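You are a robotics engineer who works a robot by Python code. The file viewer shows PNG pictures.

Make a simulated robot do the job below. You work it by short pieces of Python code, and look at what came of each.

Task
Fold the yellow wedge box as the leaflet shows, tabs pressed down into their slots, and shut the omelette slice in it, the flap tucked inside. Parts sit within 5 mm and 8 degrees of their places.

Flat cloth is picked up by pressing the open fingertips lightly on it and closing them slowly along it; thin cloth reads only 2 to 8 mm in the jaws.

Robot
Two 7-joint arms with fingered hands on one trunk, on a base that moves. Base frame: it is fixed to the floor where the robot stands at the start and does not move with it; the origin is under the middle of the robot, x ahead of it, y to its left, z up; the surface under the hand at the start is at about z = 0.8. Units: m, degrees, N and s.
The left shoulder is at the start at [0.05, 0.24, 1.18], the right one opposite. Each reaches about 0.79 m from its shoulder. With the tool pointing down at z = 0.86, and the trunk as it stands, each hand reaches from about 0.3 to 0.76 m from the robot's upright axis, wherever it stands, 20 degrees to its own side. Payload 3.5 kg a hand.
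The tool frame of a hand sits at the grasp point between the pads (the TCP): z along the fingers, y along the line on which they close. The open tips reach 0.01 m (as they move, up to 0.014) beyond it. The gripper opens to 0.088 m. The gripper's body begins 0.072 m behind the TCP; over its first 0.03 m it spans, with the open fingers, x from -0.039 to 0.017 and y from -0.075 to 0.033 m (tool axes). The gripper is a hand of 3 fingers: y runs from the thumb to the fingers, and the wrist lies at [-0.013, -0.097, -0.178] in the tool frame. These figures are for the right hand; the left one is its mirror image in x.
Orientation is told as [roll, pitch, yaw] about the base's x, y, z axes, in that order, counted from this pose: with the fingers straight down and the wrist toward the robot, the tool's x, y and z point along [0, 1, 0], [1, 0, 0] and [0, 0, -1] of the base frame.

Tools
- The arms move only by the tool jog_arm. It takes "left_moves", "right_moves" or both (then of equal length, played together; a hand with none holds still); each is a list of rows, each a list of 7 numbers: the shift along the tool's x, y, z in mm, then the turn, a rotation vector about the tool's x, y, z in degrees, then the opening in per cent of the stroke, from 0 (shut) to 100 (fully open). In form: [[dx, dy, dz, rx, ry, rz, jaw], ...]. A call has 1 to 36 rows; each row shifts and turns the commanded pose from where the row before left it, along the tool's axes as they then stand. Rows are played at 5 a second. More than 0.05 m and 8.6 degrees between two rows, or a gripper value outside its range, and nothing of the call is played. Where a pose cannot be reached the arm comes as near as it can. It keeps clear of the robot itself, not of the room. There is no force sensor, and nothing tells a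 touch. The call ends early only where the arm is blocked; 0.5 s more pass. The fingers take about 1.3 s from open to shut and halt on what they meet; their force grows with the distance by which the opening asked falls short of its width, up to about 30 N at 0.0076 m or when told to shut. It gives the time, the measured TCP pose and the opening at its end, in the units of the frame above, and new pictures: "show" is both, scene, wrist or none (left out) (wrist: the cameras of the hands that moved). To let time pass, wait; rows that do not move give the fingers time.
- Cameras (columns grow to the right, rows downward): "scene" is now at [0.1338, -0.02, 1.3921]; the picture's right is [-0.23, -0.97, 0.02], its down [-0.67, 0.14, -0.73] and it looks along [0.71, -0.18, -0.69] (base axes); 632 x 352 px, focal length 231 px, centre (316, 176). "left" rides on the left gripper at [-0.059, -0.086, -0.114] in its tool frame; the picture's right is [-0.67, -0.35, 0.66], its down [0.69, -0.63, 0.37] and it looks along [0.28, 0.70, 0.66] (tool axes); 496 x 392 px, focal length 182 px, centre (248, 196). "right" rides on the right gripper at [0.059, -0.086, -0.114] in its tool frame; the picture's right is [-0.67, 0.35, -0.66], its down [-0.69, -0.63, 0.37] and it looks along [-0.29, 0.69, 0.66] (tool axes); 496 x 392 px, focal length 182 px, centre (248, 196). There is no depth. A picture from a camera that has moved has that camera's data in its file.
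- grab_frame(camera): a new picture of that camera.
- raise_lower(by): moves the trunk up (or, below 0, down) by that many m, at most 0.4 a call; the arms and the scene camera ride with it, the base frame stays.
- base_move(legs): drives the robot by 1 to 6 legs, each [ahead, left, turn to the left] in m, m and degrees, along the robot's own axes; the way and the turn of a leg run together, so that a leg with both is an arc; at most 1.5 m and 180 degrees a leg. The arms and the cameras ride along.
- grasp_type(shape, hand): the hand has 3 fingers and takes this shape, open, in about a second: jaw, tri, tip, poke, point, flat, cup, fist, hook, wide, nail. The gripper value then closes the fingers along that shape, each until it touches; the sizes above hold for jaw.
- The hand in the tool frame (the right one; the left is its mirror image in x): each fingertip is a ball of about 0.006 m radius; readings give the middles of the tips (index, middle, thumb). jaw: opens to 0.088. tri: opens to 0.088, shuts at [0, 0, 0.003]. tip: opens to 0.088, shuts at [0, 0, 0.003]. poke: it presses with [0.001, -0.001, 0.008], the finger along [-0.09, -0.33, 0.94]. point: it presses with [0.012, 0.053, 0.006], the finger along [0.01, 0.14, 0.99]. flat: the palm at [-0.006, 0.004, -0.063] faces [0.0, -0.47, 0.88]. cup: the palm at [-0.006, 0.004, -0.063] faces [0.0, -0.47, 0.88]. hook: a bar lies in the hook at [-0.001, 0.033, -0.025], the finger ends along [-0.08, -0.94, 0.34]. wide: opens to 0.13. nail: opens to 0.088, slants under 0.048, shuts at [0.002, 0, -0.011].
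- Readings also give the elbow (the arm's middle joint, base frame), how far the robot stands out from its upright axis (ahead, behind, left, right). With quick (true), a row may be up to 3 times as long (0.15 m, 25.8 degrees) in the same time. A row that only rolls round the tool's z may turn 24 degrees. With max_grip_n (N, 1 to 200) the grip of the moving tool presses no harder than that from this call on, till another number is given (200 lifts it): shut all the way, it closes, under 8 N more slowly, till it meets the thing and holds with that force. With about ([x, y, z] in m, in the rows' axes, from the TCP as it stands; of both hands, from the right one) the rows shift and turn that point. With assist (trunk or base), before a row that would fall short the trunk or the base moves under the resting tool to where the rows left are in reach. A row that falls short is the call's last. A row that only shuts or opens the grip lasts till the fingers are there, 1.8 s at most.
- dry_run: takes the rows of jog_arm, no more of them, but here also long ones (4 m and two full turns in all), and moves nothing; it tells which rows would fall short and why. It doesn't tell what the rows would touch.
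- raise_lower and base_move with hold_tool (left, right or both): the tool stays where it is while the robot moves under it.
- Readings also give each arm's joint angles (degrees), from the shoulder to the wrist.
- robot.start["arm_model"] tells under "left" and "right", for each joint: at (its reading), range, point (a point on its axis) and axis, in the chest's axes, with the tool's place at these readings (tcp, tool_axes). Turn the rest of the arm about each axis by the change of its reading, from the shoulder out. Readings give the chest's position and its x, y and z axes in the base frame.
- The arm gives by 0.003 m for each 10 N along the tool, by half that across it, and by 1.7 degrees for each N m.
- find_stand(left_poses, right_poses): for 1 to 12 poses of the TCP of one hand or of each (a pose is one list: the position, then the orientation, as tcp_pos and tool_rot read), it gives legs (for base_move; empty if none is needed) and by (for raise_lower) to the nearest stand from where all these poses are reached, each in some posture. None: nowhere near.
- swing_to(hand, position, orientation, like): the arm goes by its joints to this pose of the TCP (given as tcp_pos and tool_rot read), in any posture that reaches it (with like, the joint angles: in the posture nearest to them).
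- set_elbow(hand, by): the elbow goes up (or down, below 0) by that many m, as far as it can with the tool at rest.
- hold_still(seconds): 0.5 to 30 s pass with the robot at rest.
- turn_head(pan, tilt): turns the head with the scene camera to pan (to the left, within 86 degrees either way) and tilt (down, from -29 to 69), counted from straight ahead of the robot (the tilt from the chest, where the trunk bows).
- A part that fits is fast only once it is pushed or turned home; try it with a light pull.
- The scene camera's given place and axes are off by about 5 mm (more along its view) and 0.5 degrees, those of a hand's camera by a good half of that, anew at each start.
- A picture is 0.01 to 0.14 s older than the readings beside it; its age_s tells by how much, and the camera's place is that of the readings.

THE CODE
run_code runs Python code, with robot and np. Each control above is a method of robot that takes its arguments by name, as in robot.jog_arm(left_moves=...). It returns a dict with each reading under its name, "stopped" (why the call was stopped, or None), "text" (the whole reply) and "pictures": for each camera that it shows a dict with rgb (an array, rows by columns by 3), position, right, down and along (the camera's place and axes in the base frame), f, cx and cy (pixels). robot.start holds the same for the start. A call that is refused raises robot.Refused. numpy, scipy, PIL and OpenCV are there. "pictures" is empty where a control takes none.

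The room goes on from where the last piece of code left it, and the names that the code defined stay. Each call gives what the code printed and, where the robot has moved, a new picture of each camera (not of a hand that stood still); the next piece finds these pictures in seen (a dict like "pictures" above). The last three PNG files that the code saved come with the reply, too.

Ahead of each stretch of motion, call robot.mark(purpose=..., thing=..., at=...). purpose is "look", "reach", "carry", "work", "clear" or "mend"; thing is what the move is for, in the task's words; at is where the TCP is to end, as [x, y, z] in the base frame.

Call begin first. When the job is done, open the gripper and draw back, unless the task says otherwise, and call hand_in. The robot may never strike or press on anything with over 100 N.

Request:
begin()

```text
The code runs in /workdir/runs/start0.
time: 0.0
left_tcp_pos: [0.4825, 0.388, 1.0141]
left_tool_rot: [0.0, 0.2, 0.0]
left_opening: 0.0876
left_shape: jaw
left_fingertips: [[-0.0048, 0.0495, 0.0024], [0.0085, 0.0499, 0.0021], [0.0003, -0.0495, 0.0009]]
left_joint angles: [26.6, 83.4, -13.0, 113.4, 89.5, -79.4, 58.3]
left_elbow: [0.1328, 0.5305, 1.156]
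right_tcp_pos: [0.4167, -0.398, 1.0717]
right_tool_rot: [-0.1, 0.1, 0.1]
right_opening: 0.0875
right_shape: jaw
right_fingertips: [[0.005, 0.0493, 0.0017], [-0.0085, 0.0497, 0.0033], [0.0004, -0.0498, 0.0013]]
right_joint angles: [10.7, 135.3, -19.5, 123.2, 109.7, -27.9, 41.6]
right_elbow: [0.0698, -0.4571, 1.3906]
trunk travel left (down, up): [-0.257, 0.197]
robot x, y, heading: [-0.0017, -0.0, -0.4]
stands out: [0.547, 0.23, 0.599, 0.53]
chest position: [0.0039, 0.0007, 1.1814]
chest axes: [[0.9944, 0.0, -0.1057], [0.0, 1.0, -0.0002], [0.1057, 0.0002, 0.9944]]
head pan, tilt: [-13.1, 37.4]
at 0 s; pictures: scene, right, left
```

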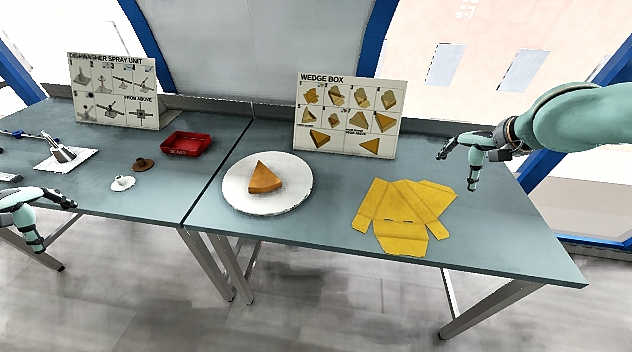

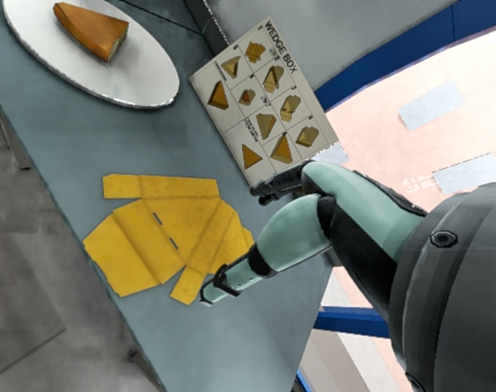

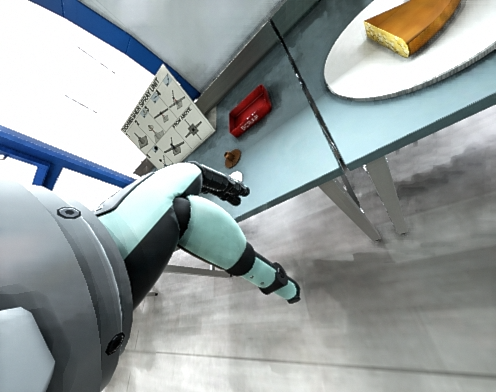

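```python
from PIL import Image
import cv2
print(robot.start.keys())
P=robot.start['pictures']
for k,v in P.items():
    print(k,{a:(b if a!='rgb' else b.shape) for a,b in v.items()})
def crop(p,box,s,name):
    im=Image.fromarray(p['rgb']).crop(box)
    im=im.resize((im.width*s,im.height*s),Image.LANCZOS); im.save(name)
crop(P['scene'],(285,65,415,165),9,'a.png')
crop(P['scene'],(340,165,470,270),9,'b.png')
crop(P['right'],(180,10,350,200),6,'c.png')
print(robot.start['arm_model'])
print([m for m in dir(robot) if not m.startswith('_')])
```

```text
dict_keys(['stopped', 'text', 'time', 'left_tcp_pos', 'left_tool_rot', 'left_opening', 'left_shape', 'left_fingertips', 'left_joint angles', 'left_elbow', 'right_tcp_pos', 'right_tool_rot', 'right_opening', 'right_shape', 'right_fingertips', 'right_joint angles', 'right_elbow', 'trunk travel left (down, up)', 'robot x, y, heading', 'stands out', 'chest position', 'chest axes', 'head pan, tilt', 'pictures', 'arm_model'])
scene {'position': array([ 0.1338, -0.02  ,  1.3921]), 'right': array([-0.2251, -0.974 ,  0.0241]), 'down': array([-0.6722,  0.1374, -0.7275]), 'along': array([ 0.7053, -0.18  , -0.6857]), 'f': 231.0, 'cx': 316.0, 'cy': 176.0, 'age_s': 0.035, 'rgb': (352, 632, 3)}
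right {'position': array([ 0.3306, -0.3398,  1.1838]), 'right': array([ 0.3499, -0.6704,  0.6543]), 'down': array([-0.6308, -0.685 , -0.3646]), 'along': array([ 0.6926, -0.2851, -0.6626]), 'f': 182.3, 'cx': 248.0, 'cy': 196.0, 'age_s': 0.022, 'rgb': (392, 496, 3)}
left {'position': array([0.3978, 0.3284, 1.1274]), 'right': array([-0.3477, -0.6701, -0.6557]), 'down': array([-0.6309,  0.6846, -0.3651]), 'along': array([ 0.6936,  0.2867, -0.6608]), 'f': 182.3, 'cx': 248.0, 'cy': 196.0, 'age_s': 0.02, 'rgb': (392, 496, 3)}
{'left': {'at': [26.63, 83.4, -12.97, 113.38, 89.46, -79.41, 58.28], 'range': [[-66.0, 170.0], [-23.0, 147.0], [-147.0, 147.0], [2.0, 144.0], [-164.0, 164.0], [-164.0, 164.0], [-172.0, 172.0]], 'point': [[0.0377, 0.1728, 0.001], [0.0466, 0.2396, 0.0031], [0.063, 0.3282, -0.0036], [0.1289, 0.5303, -0.0128], [0.219, 0.5052, 0.0086], [0.3768, 0.4008, 0.053], [0.4144, 0.4008, 0.0128]], 'axis': [[0.0006, -0.9553, -0.2957], [0.8931, -0.1325, 0.4298], [-0.1809, -0.9807, 0.0736], [0.2008, -0.1101, -0.9734], [-0.8119, 0.5373, -0.2282], [-0.8791, -0.4562, -0.1382], [-0.6834, -0.0005, 0.73]], 'slides': [False, False, False, False, False, False, False], 'tcp': [0.4921, 0.3882, -0.1135], 'tool_axes': [[-0.001, 1.0, -0.0002], [0.9943, 0.001, 0.1065], [0.1065, -0.0001, -0.9943]]}, 'right': {'at': [10.66, 135.33, -19.49, 123.17, 109.71, -27.94, 41.59], 'range': [[-66.0, 170.0], [-23.0, 147.0], [-147.0, 147.0], [2.0, 144.0], [-164.0, 164.0], [-164.0, 164.0], [-172.0, 172.0]], 'point': [[0.0377, -0.1732, 0.001], [0.0414, -0.2405, 0.0013], [0.0334, -0.3042, 0.0648], [0.0431, -0.4583, 0.2113], [0.136, -0.457, 0.1874], [0.305, -0.412, 0.1027], [0.3426, -0.412, 0.0625]], 'axis': [[-0.0005, -0.9554, 0.2954], [-0.9824, -0.0547, -0.1786], [-0.0886, -0.7055, 0.7031], [0.1727, 0.6843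, 0.7084], [0.8696, 0.2318, -0.4359], [0.7616, -0.6475, 0.0275], [0.6834, 0.0003, -0.73]], 'slides': [False, False, False, False, False, False, False], 'tcp': [0.4203, -0.3992, -0.0638], 'tool_axes': [[-0.0002, 1.0, 0.0003], [0.9943, 0.0001, 0.1065], [0.1065, 0.0003, -0.9943]]}}
['Refused', 'start']
at 0 s; pictures: a.png, b.png, c.png
```

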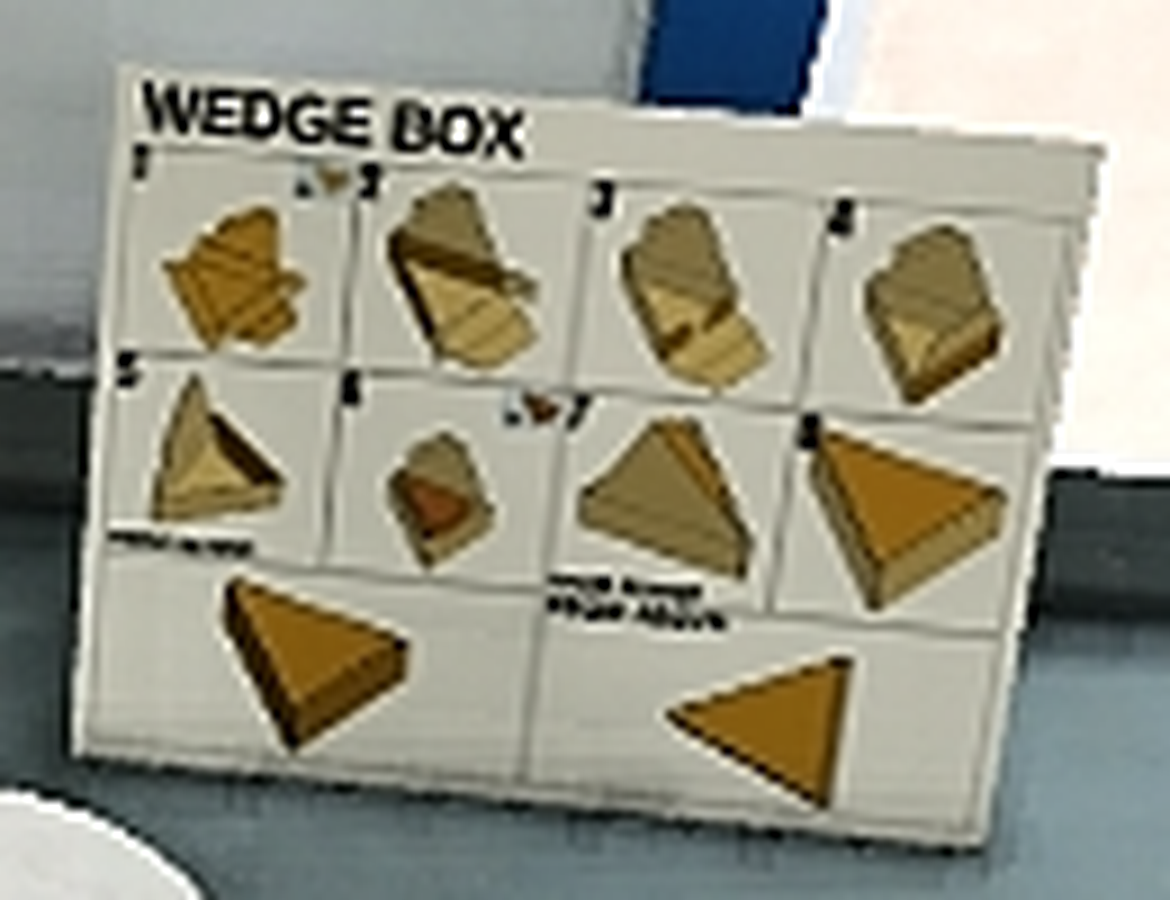

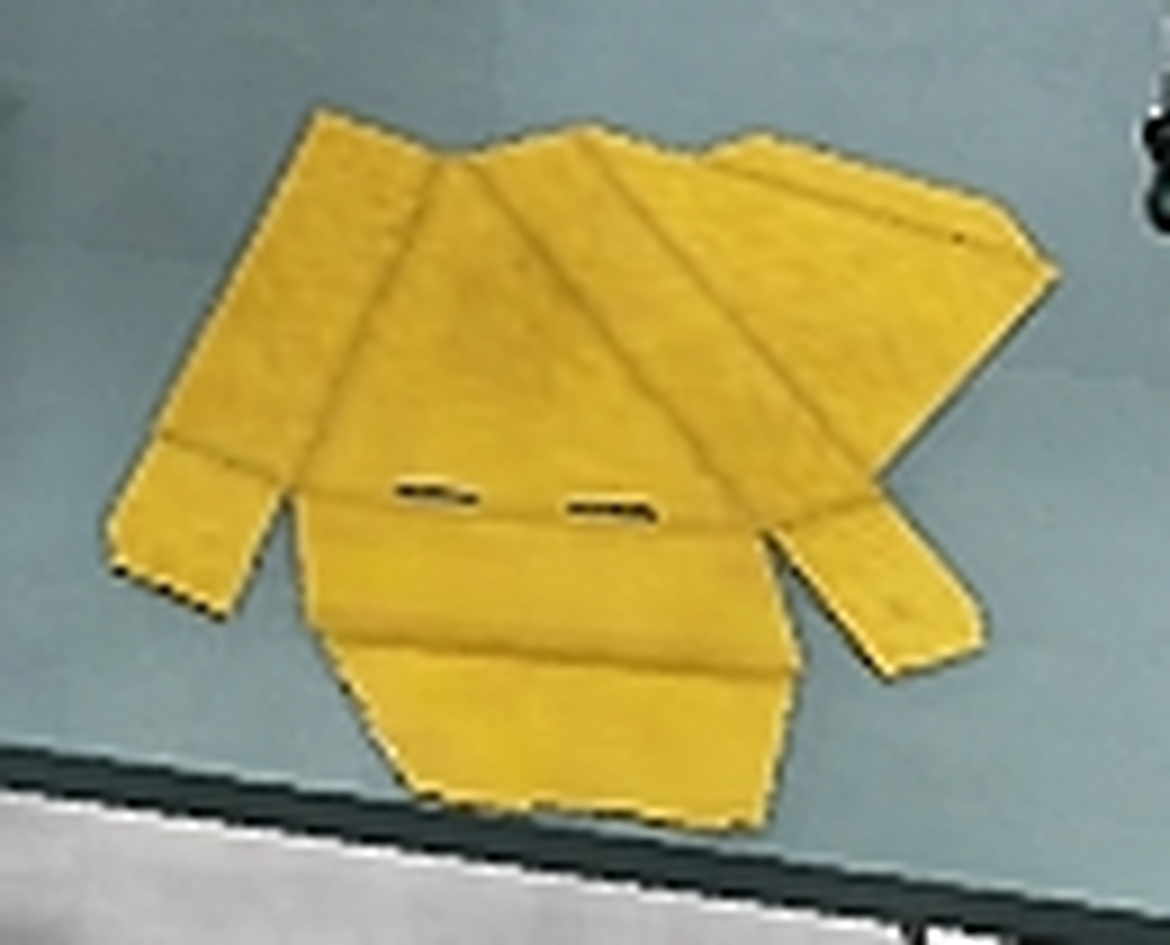

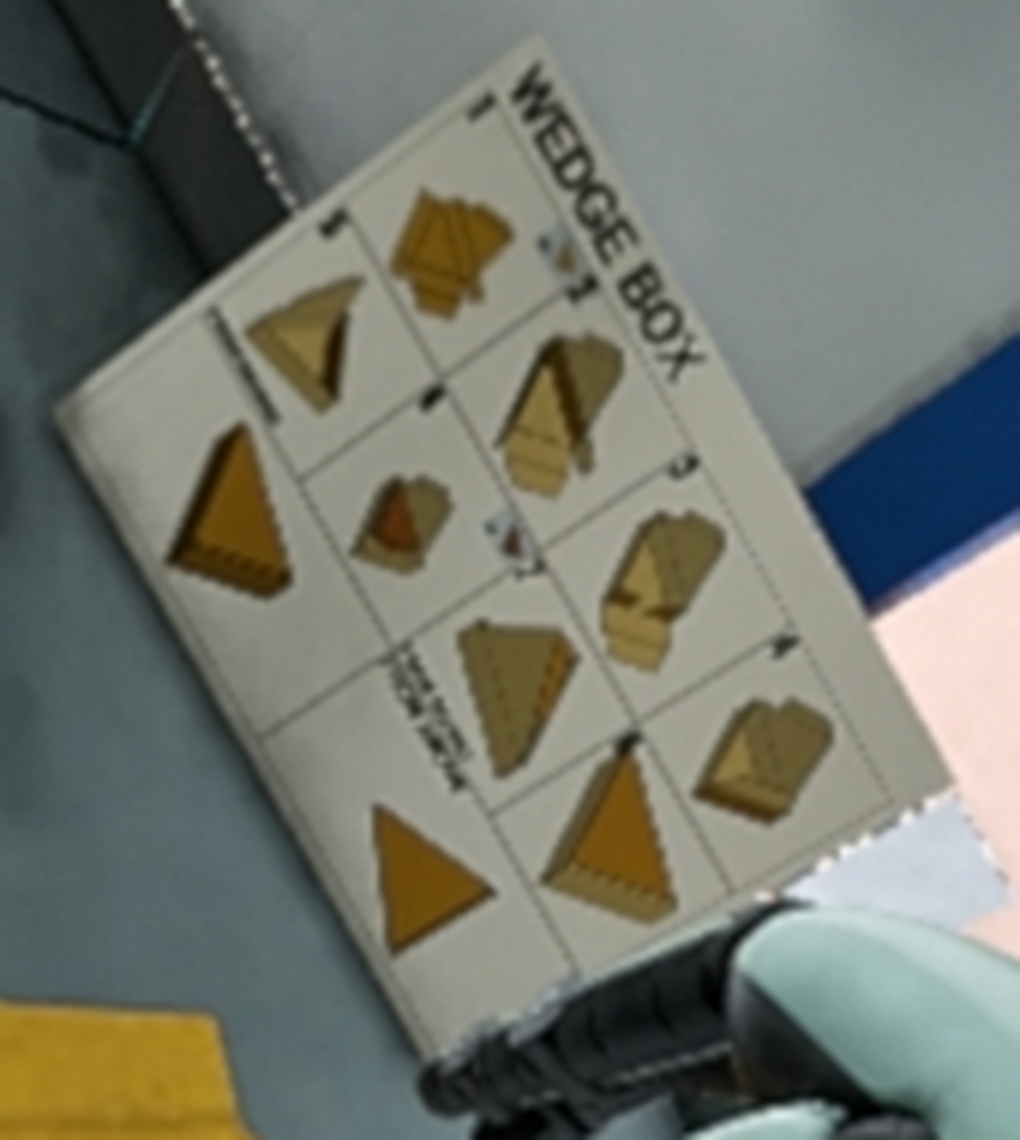

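```python
from scipy.spatial.transform import Rotation as Rot
def ray(p,u,v):
    d=p['along']+p['right']*(u-p['cx'])/p['f']+p['down']*(v-p['cy'])/p['f']
    return np.array(p['position']),d/np.linalg.norm(d)
def onz(p,u,v,z):
    o,d=ray(p,u,v); return o+d*(z-o[2])/d[2]
def proj(p,X):
    X=np.asarray(X,float)-p['position']
    a=X@p['along']
    return np.stack([p['cx']+p['f']*(X@p['right'])/a,p['cy']+p['f']*(X@p['down'])/a],-1)
def tri(obs):
    A=np.zeros((3,3));b=np.zeros(3)
    for p,u,v in obs:
        o,d=ray(p,u,v);M=np.eye(3)-np.outer(d,d);A+=M;b+=M@o
    X=np.linalg.solve(A,b)
    return X,[np.round(proj(p,X)-[u,v],1) for p,u,v in obs]
def topview(p,x0,x1,y0,y1,z,res=0.0005,grid=0.05,name=None):
    # up = +x, left = +y
    xs=np.arange(x1,x0,-res);ys=np.arange(y1,y0,-res)
    X,Y=np.meshgrid(xs,ys,indexing='ij')
    uv=proj(p,np.stack([X,Y,np.full_like(X,z)],-1)).astype(np.float32)
    im=cv2.remap(p['rgb'],uv[...,0]-0.5,uv[...,1]-0.5,cv2.INTER_CUBIC)
    if grid:
        for x in np.arange(np.ceil(x0/grid)*grid,x1,grid):
            r=int(round((x1-x)/res));cv2.line(im,(0,r),(12,r),(255,0,0),1);cv2.putText(im,'%.2f'%x,(14,r+4),0,0.4,(255,0,0),1)
            for y in np.arange(np.ceil(y0/grid)*grid,y1,grid):
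                c=int(round((y1-y)/res));cv2.drawMarker(im,(c,r),(255,0,0),cv2.MARKER_CROSS,7,1)
        for y in np.arange(np.ceil(y0/grid)*grid,y1,grid):
            c=int(round((y1-y)/res));cv2.putText(im,'%.2f'%y,(c-18,12),0,0.4,(255,0,0),1)
    if name: Image.fromarray(im).save(name)
    return im
S0=P['scene'];R0=P['right'];L0=P['left']
crop(R0,(70,160,270,320),6,'c.png')
topview(S0,0.3,0.75,-0.55,-0.1,0.8,name='a.png')
topview(R0,0.3,0.75,-0.55,-0.1,0.8,name='b.png')
```

```text
at 0 s; pictures: c.png, a.png, b.png
```

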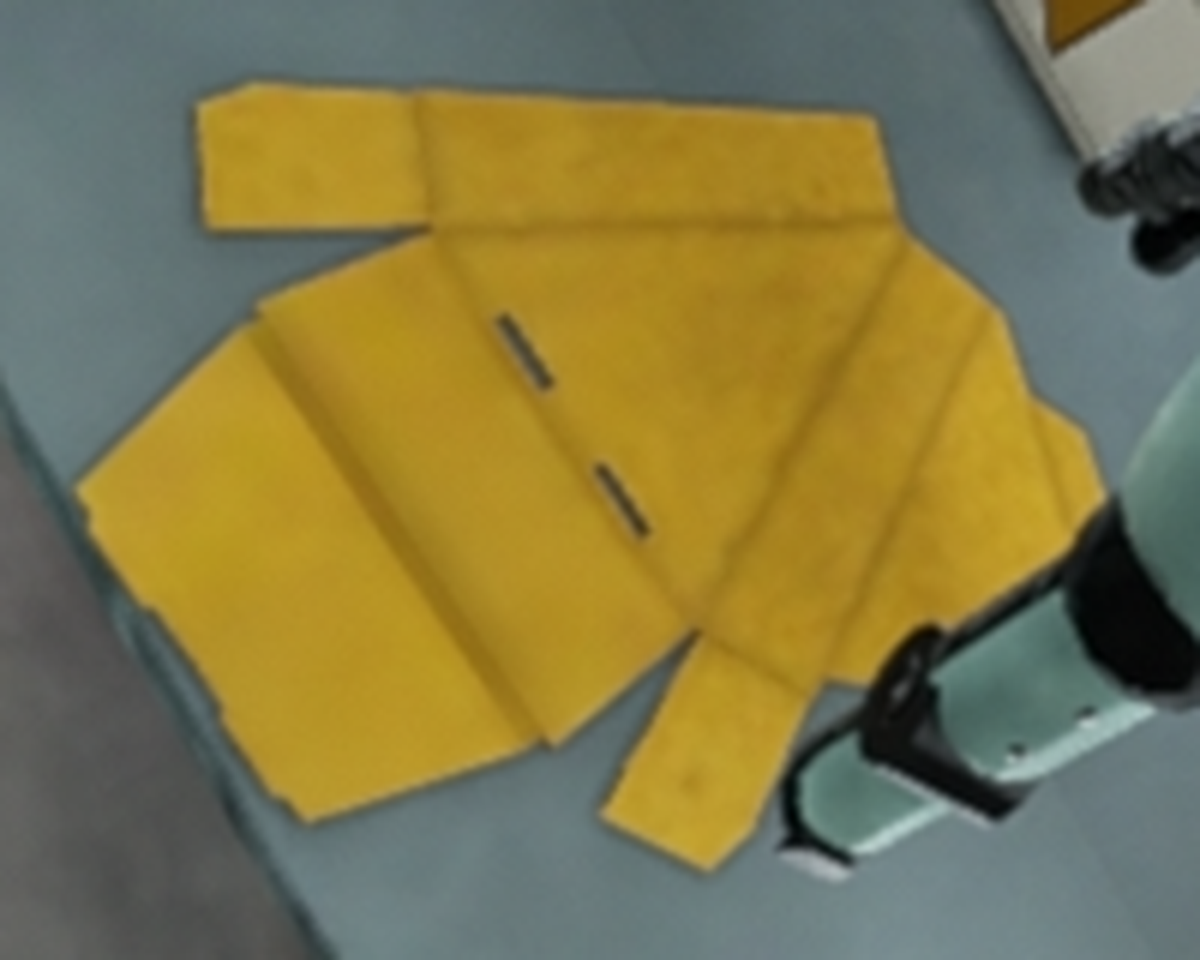

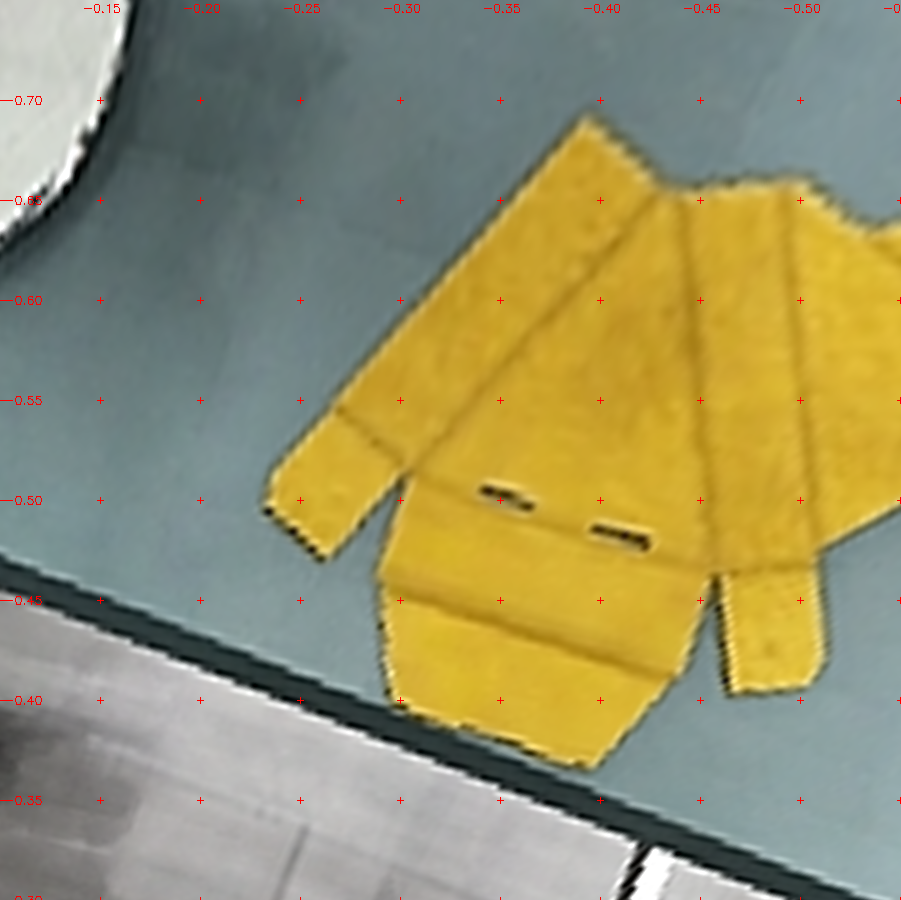

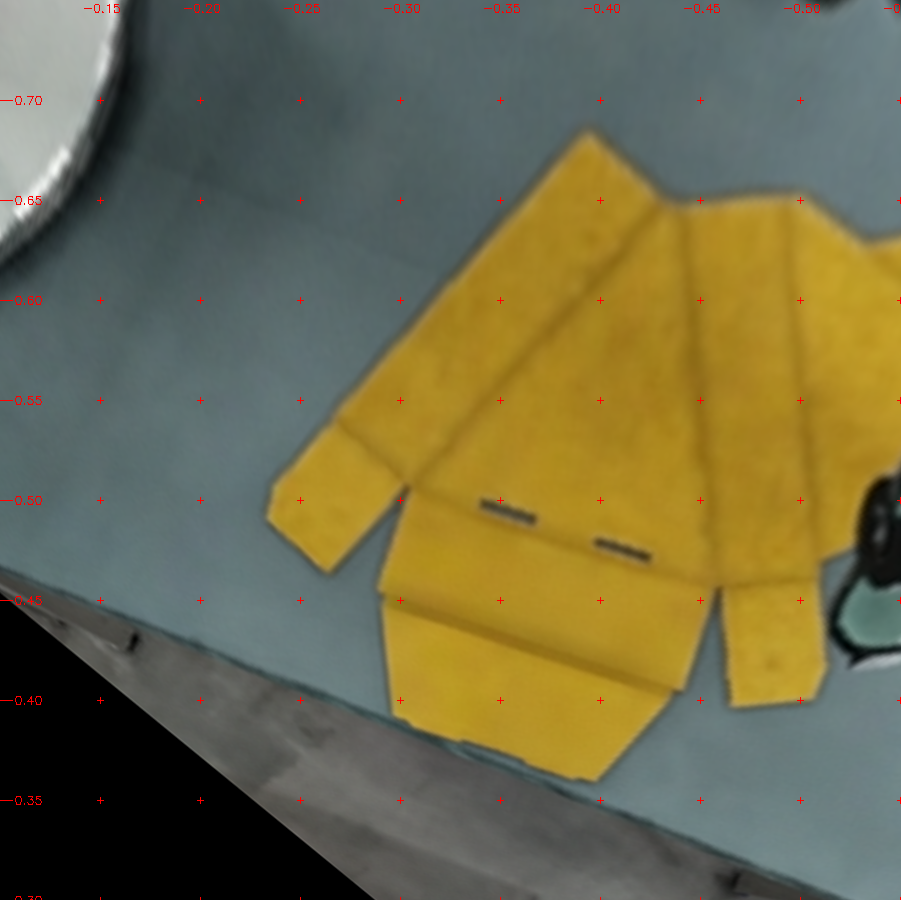

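```python
topview(S0,0.2,1.05,-0.9,0.3,0.8,res=0.001,grid=0.1,name='a.png')
topview(S0,0.35,0.75,-0.7,-0.2,0.8,res=0.0005,name='b.png')
crop(S0,(215,140,325,225),9,'c.png')
```

```text
at 0 s; pictures: a.png, b.png, c.png
```

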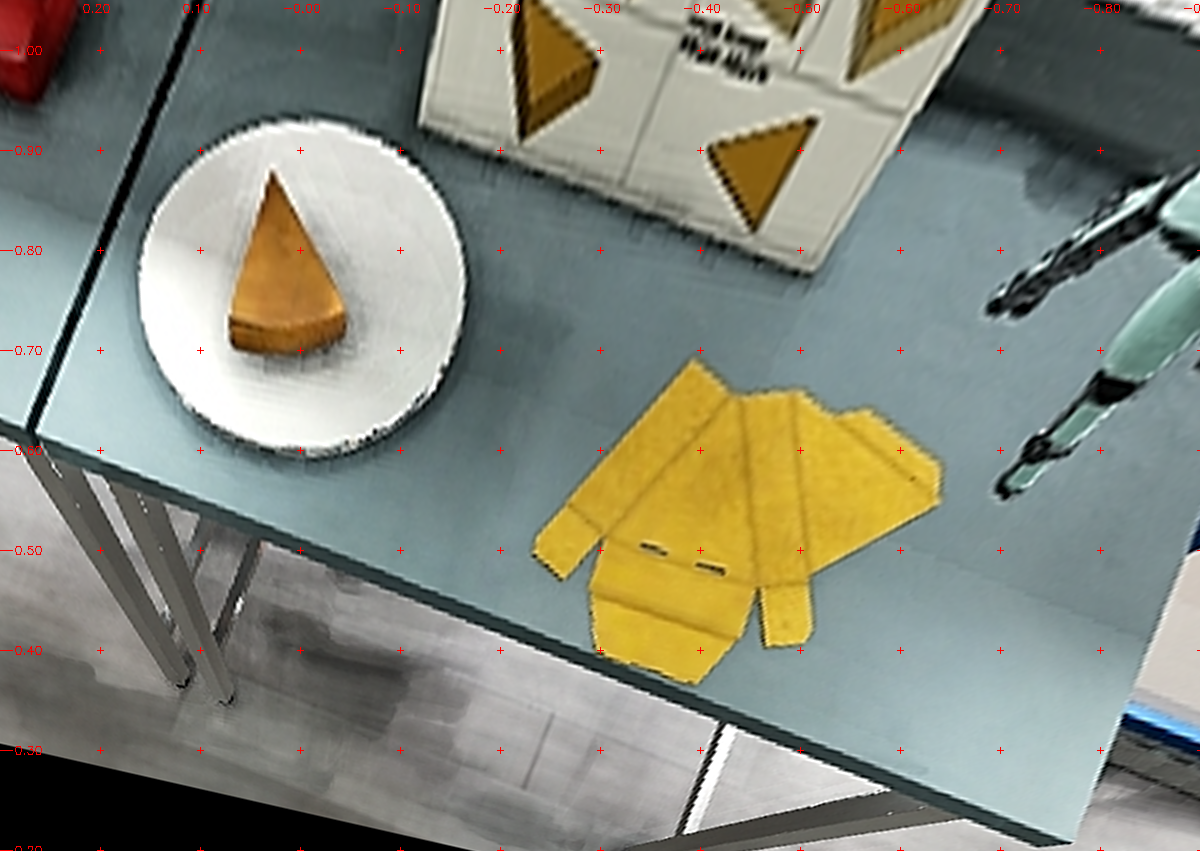

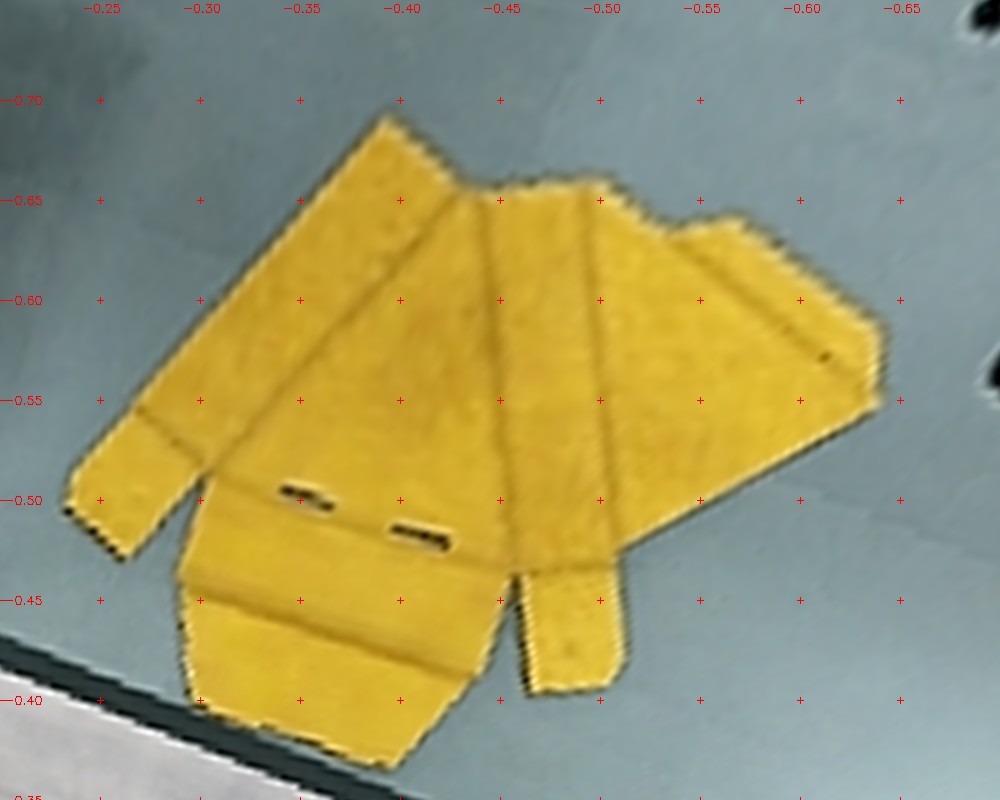

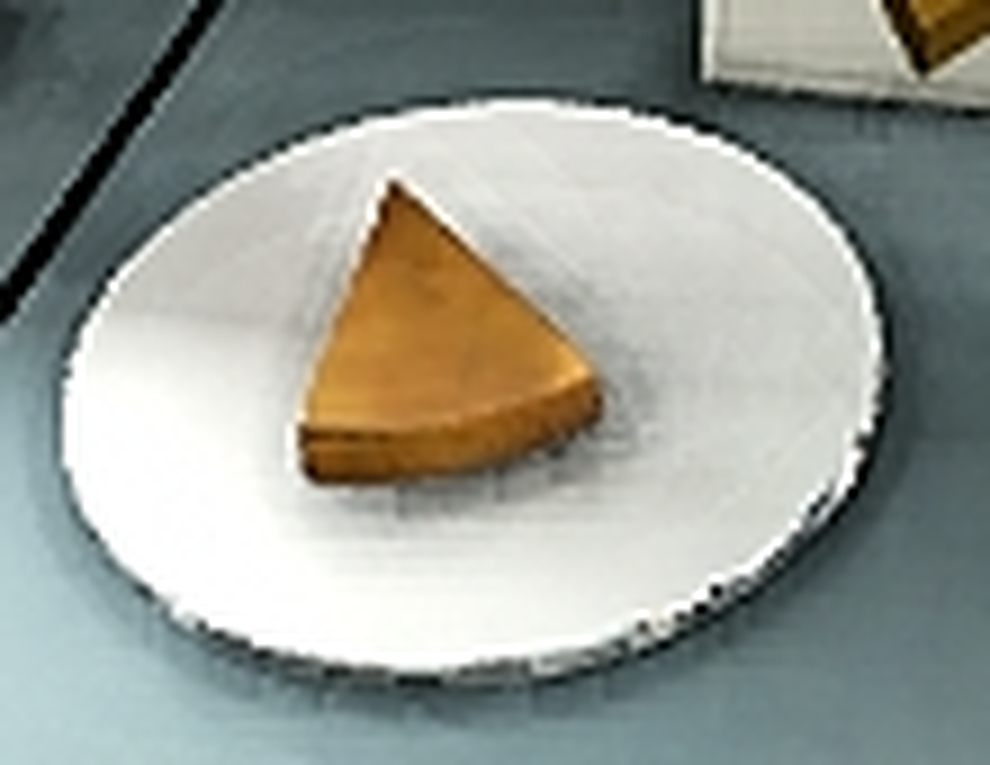

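```python
def leg_to(cur,tx,ty,th):
    x,y,h=cur; a=np.radians(h); d=np.array([[np.cos(a),np.sin(a)],[-np.sin(a),np.cos(a)]])@np.array([tx-x,ty-y])
    t=np.radians(th-h)
    V=np.eye(2) if abs(t)<1e-6 else np.array([[np.sin(t)/t,-(1-np.cos(t))/t],[(1-np.cos(t))/t,np.sin(t)/t]])
    v=np.linalg.solve(V,d); return [float(v[0]),float(v[1]),float(th-h)]
leg=leg_to(robot.start['robot x, y, heading'],0.082,-0.233,-18)
print(leg)
robot.mark(purpose='reach',thing='yellow wedge box',at=[0.36,-0.74,1.07])
r=robot.base_move(legs=[leg]); print(r['text'])
robot.mark(purpose='look',thing='yellow wedge box and leaflet',at=[0.36,-0.74,1.07])
r=robot.turn_head(pan=0,tilt=46); print(r['text'])
```

```text
[0.1203482248885709, -0.21747470902448768, -17.6]
time: 2.4
left_tcp_pos: [0.6636, -0.0077, 1.0146]
left_tool_rot: [-0.1, 0.1, -17.8]
left_opening: 0.0877
left_shape: jaw
left_fingertips: [[-0.0048, 0.0495, 0.0024], [0.0085, 0.0499, 0.0021], [0.0003, -0.0495, 0.0009]]
left_joint angles: [26.7, 83.5, -13.0, 113.4, 89.6, -79.5, 58.3]
left_elbow: [0.3733, 0.2366, 1.1567]
right_tcp_pos: [0.3591, -0.737, 1.0713]
right_tool_rot: [-0.1, 0.2, -18.0]
right_opening: 0.0876
right_shape: jaw
right_fingertips: [[0.005, 0.0493, 0.0017], [-0.0085, 0.0497, 0.0033], [0.0004, -0.0498, 0.0013]]
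right_joint angles: [10.7, 135.3, -19.5, 123.2, 109.9, -28.1, 41.5]
right_elbow: [0.0132, -0.6864, 1.3878]
trunk travel left (down, up): [-0.257, 0.197]
robot x, y, heading: [0.0875, -0.2295, -17.8]
stands out: [0.547, 0.258, 0.598, 0.531]
chest position: [0.0891, -0.2308, 1.1812]
chest axes: [[0.9463, -0.3053, -0.106], [0.3071, 0.9517, 0.0003], [0.1007, -0.0329, 0.9944]]
head pan, tilt: [-13.1, 37.4]
time: 3.5
left_tcp_pos: [0.6645, -0.0067, 1.0147]
left_tool_rot: [-0.1, 0.1, -17.8]
left_opening: 0.0877
left_shape: jaw
left_fingertips: [[-0.0048, 0.0495, 0.0024], [0.0085, 0.0499, 0.0021], [0.0003, -0.0495, 0.0009]]
left_joint angles: [26.8, 83.4, -13.0, 113.3, 89.6, -79.5, 58.2]
left_elbow: [0.3733, 0.2366, 1.1567]
right_tcp_pos: [0.3596, -0.7358, 1.0716]
right_tool_rot: [-0.1, 0.2, -18.0]
right_opening: 0.0876
right_shape: jaw
right_fingertips: [[0.005, 0.0493, 0.0017], [-0.0085, 0.0497, 0.0033], [0.0004, -0.0498, 0.0013]]
right_joint angles: [10.6, 135.3, -19.3, 123.1, 109.8, -28.1, 41.6]
right_elbow: [0.0132, -0.6864, 1.3878]
trunk travel left (down, up): [-0.257, 0.197]
robot x, y, heading: [0.0875, -0.2293, -17.8]
stands out: [0.547, 0.258, 0.599, 0.53]
chest position: [0.088, -0.2295, 1.1816]
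chest axes: [[0.9464, -0.3053, -0.1058], [0.307, 0.9517, -0.0001], [0.1007, -0.0324, 0.9944]]
head pan, tilt: [0.0, 45.9]
at 4 s; pictures: scene, right, left
```

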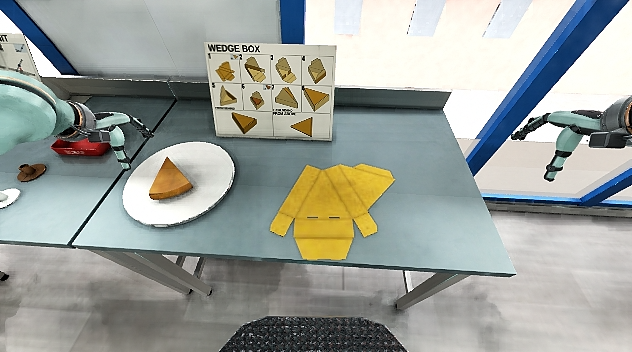

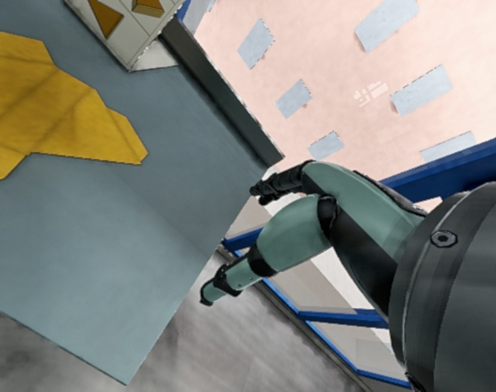

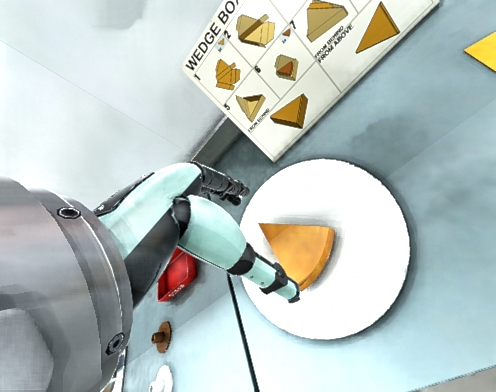

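```python
S1,R1,L1=seen['scene'],seen['right'],seen['left']
crop(S1,(200,35,345,145),8,'a.png')
im=Image.fromarray(L1['rgb']).crop((175,0,445,165)); im=im.resize((im.width*5,im.height*5),Image.LANCZOS); im.save('b.png')
crop(S1,(262,155,402,268),8,'c.png')
```

```text
at 4 s; pictures: a.png, b.png, c.png
```

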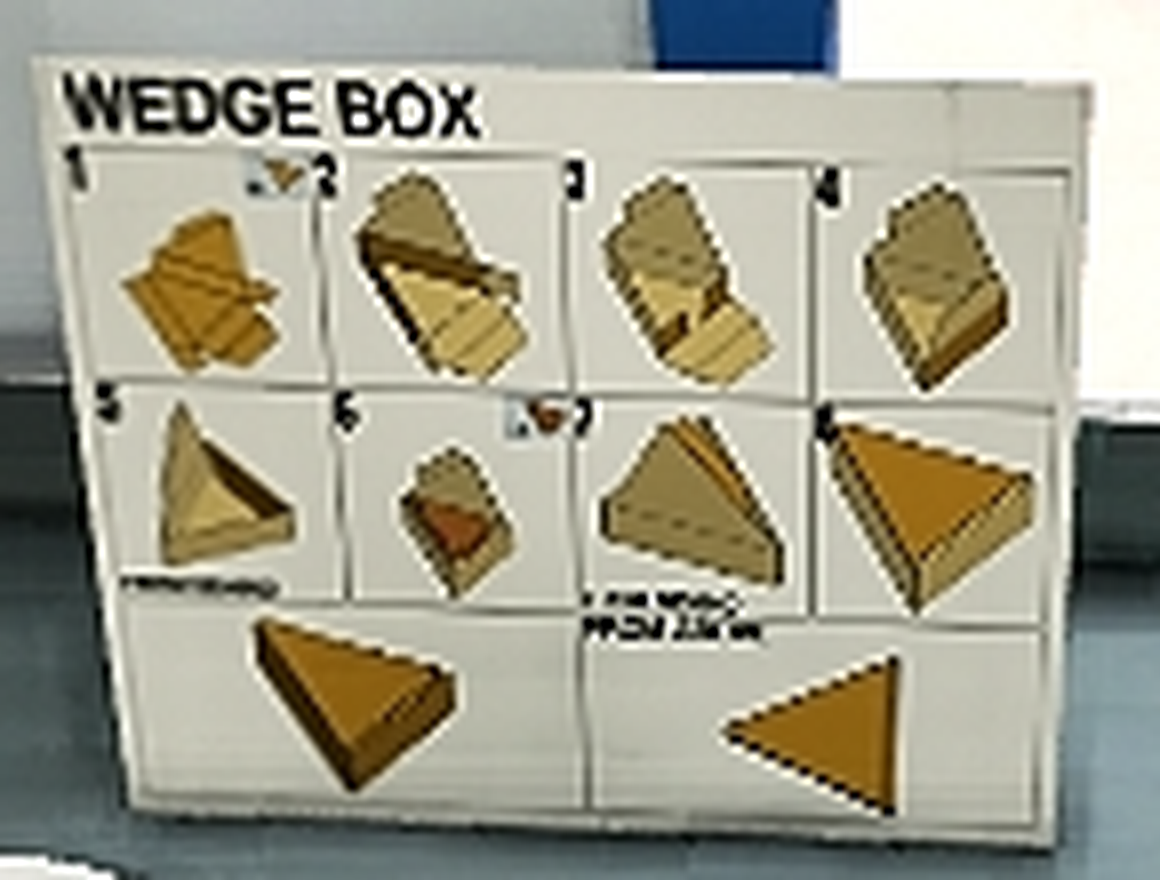

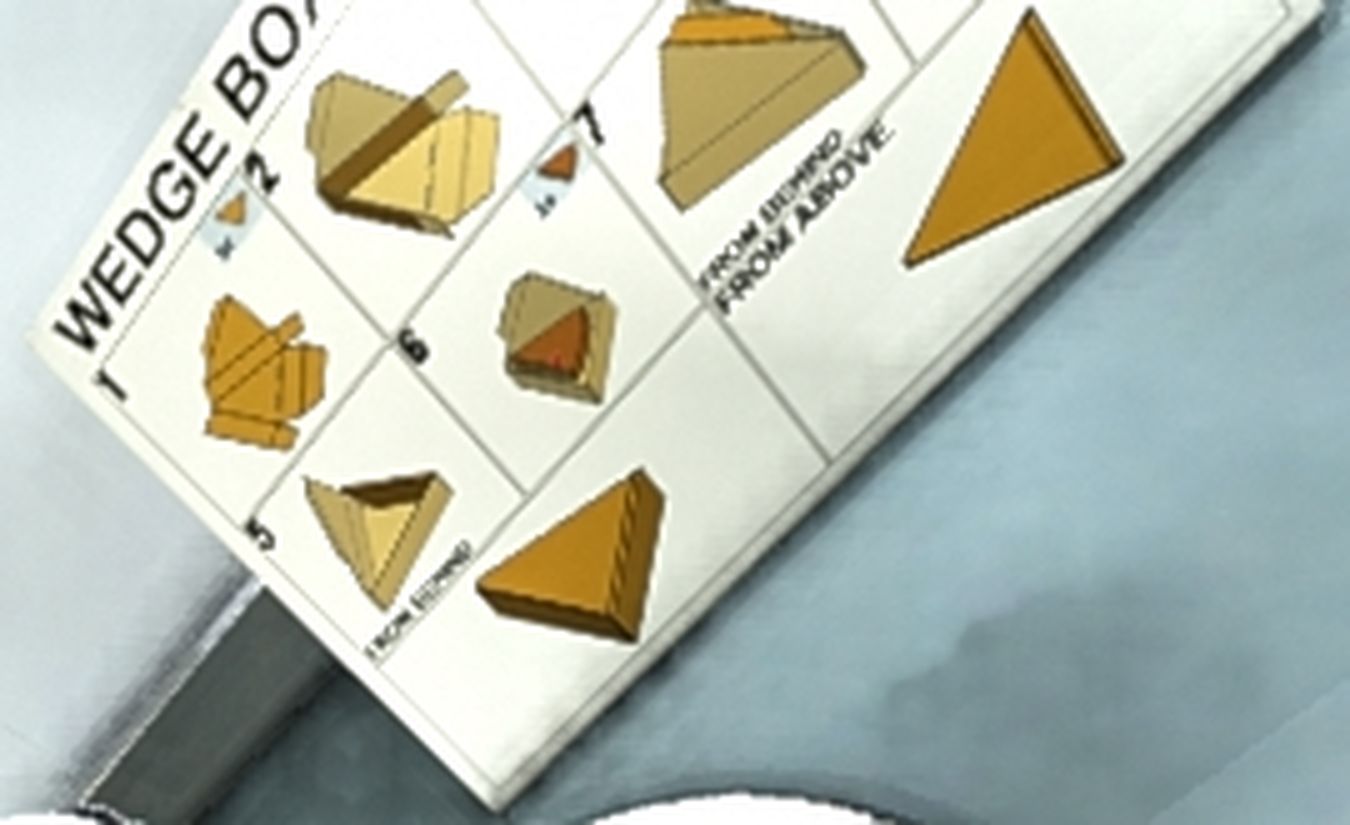

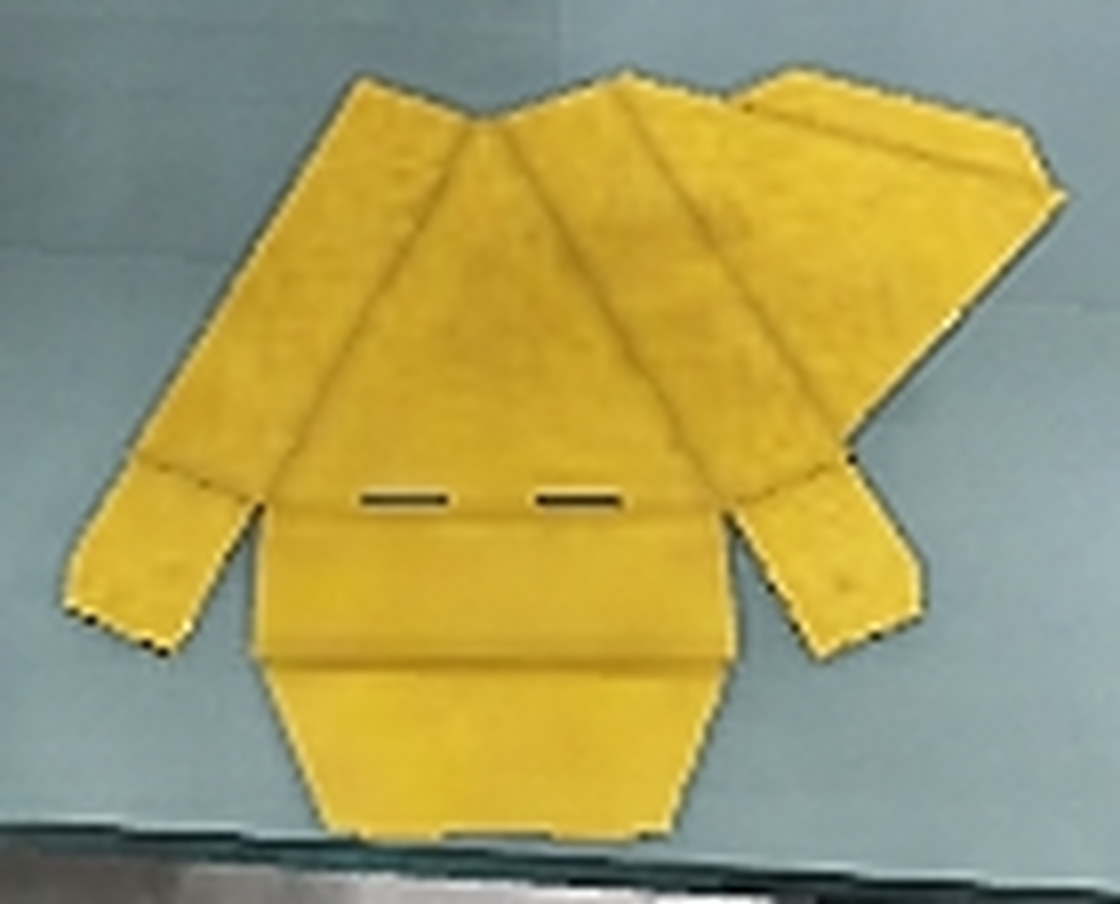

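```python
class Fr:
    def __init__(s,x,y,th,z=0.8):
        s.o=np.array([x,y,z]);s.th=th;s.R=Rot.from_euler('z',th,degrees=True).as_matrix()
    def w(s,p): return s.o+np.asarray(p,float)/1000@s.R.T   # mm -> world
    def l(s,X): return (np.asarray(X,float)-s.o)@s.R*1000
B=Fr(0.486,-0.381,-17.4)
def btop(p,u0,u1,v0,v1,h=0,res=0.35,grid=20,name=None,F=None):
    F=F or B
    us=np.arange(u1,u0,-res);vs=np.arange(v1,v0,-res)
    U,V=np.meshgrid(us,vs,indexing='ij')
    uv=proj(p,F.w(np.stack([U,V,np.full_like(U,h)],-1))).astype(np.float32)
    im=cv2.remap(p['rgb'],uv[...,0]-0.5,uv[...,1]-0.5,cv2.INTER_CUBIC)
    if grid:
        for x in np.arange(np.ceil(u0/grid)*grid,u1,grid):
            r=int(round((u1-x)/res));cv2.putText(im,'%d'%x,(2,r+4),0,0.4,(255,0,0),1)
            for y in np.arange(np.ceil(v0/grid)*grid,v1,grid):
                c=int(round((v1-y)/res));cv2.drawMarker(im,(c,r),(255,0,0),cv2.MARKER_CROSS,5,1)
        for y in np.arange(np.ceil(v0/grid)*grid,v1,grid):
            c=int(round((v1-y)/res));cv2.putText(im,'%d'%y,(c-12,12),0,0.4,(255,0,0),1)
    if name: Image.fromarray(im).save(name)
    return im
btop(S1,-135,225,-250,170,name='a.png');btop(R0,-135,225,-250,170,name='b.png');btop(R1,-135,225,-250,170,name='c.png');
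```

```text
at 4 s; pictures: a.png, b.png, c.png
```

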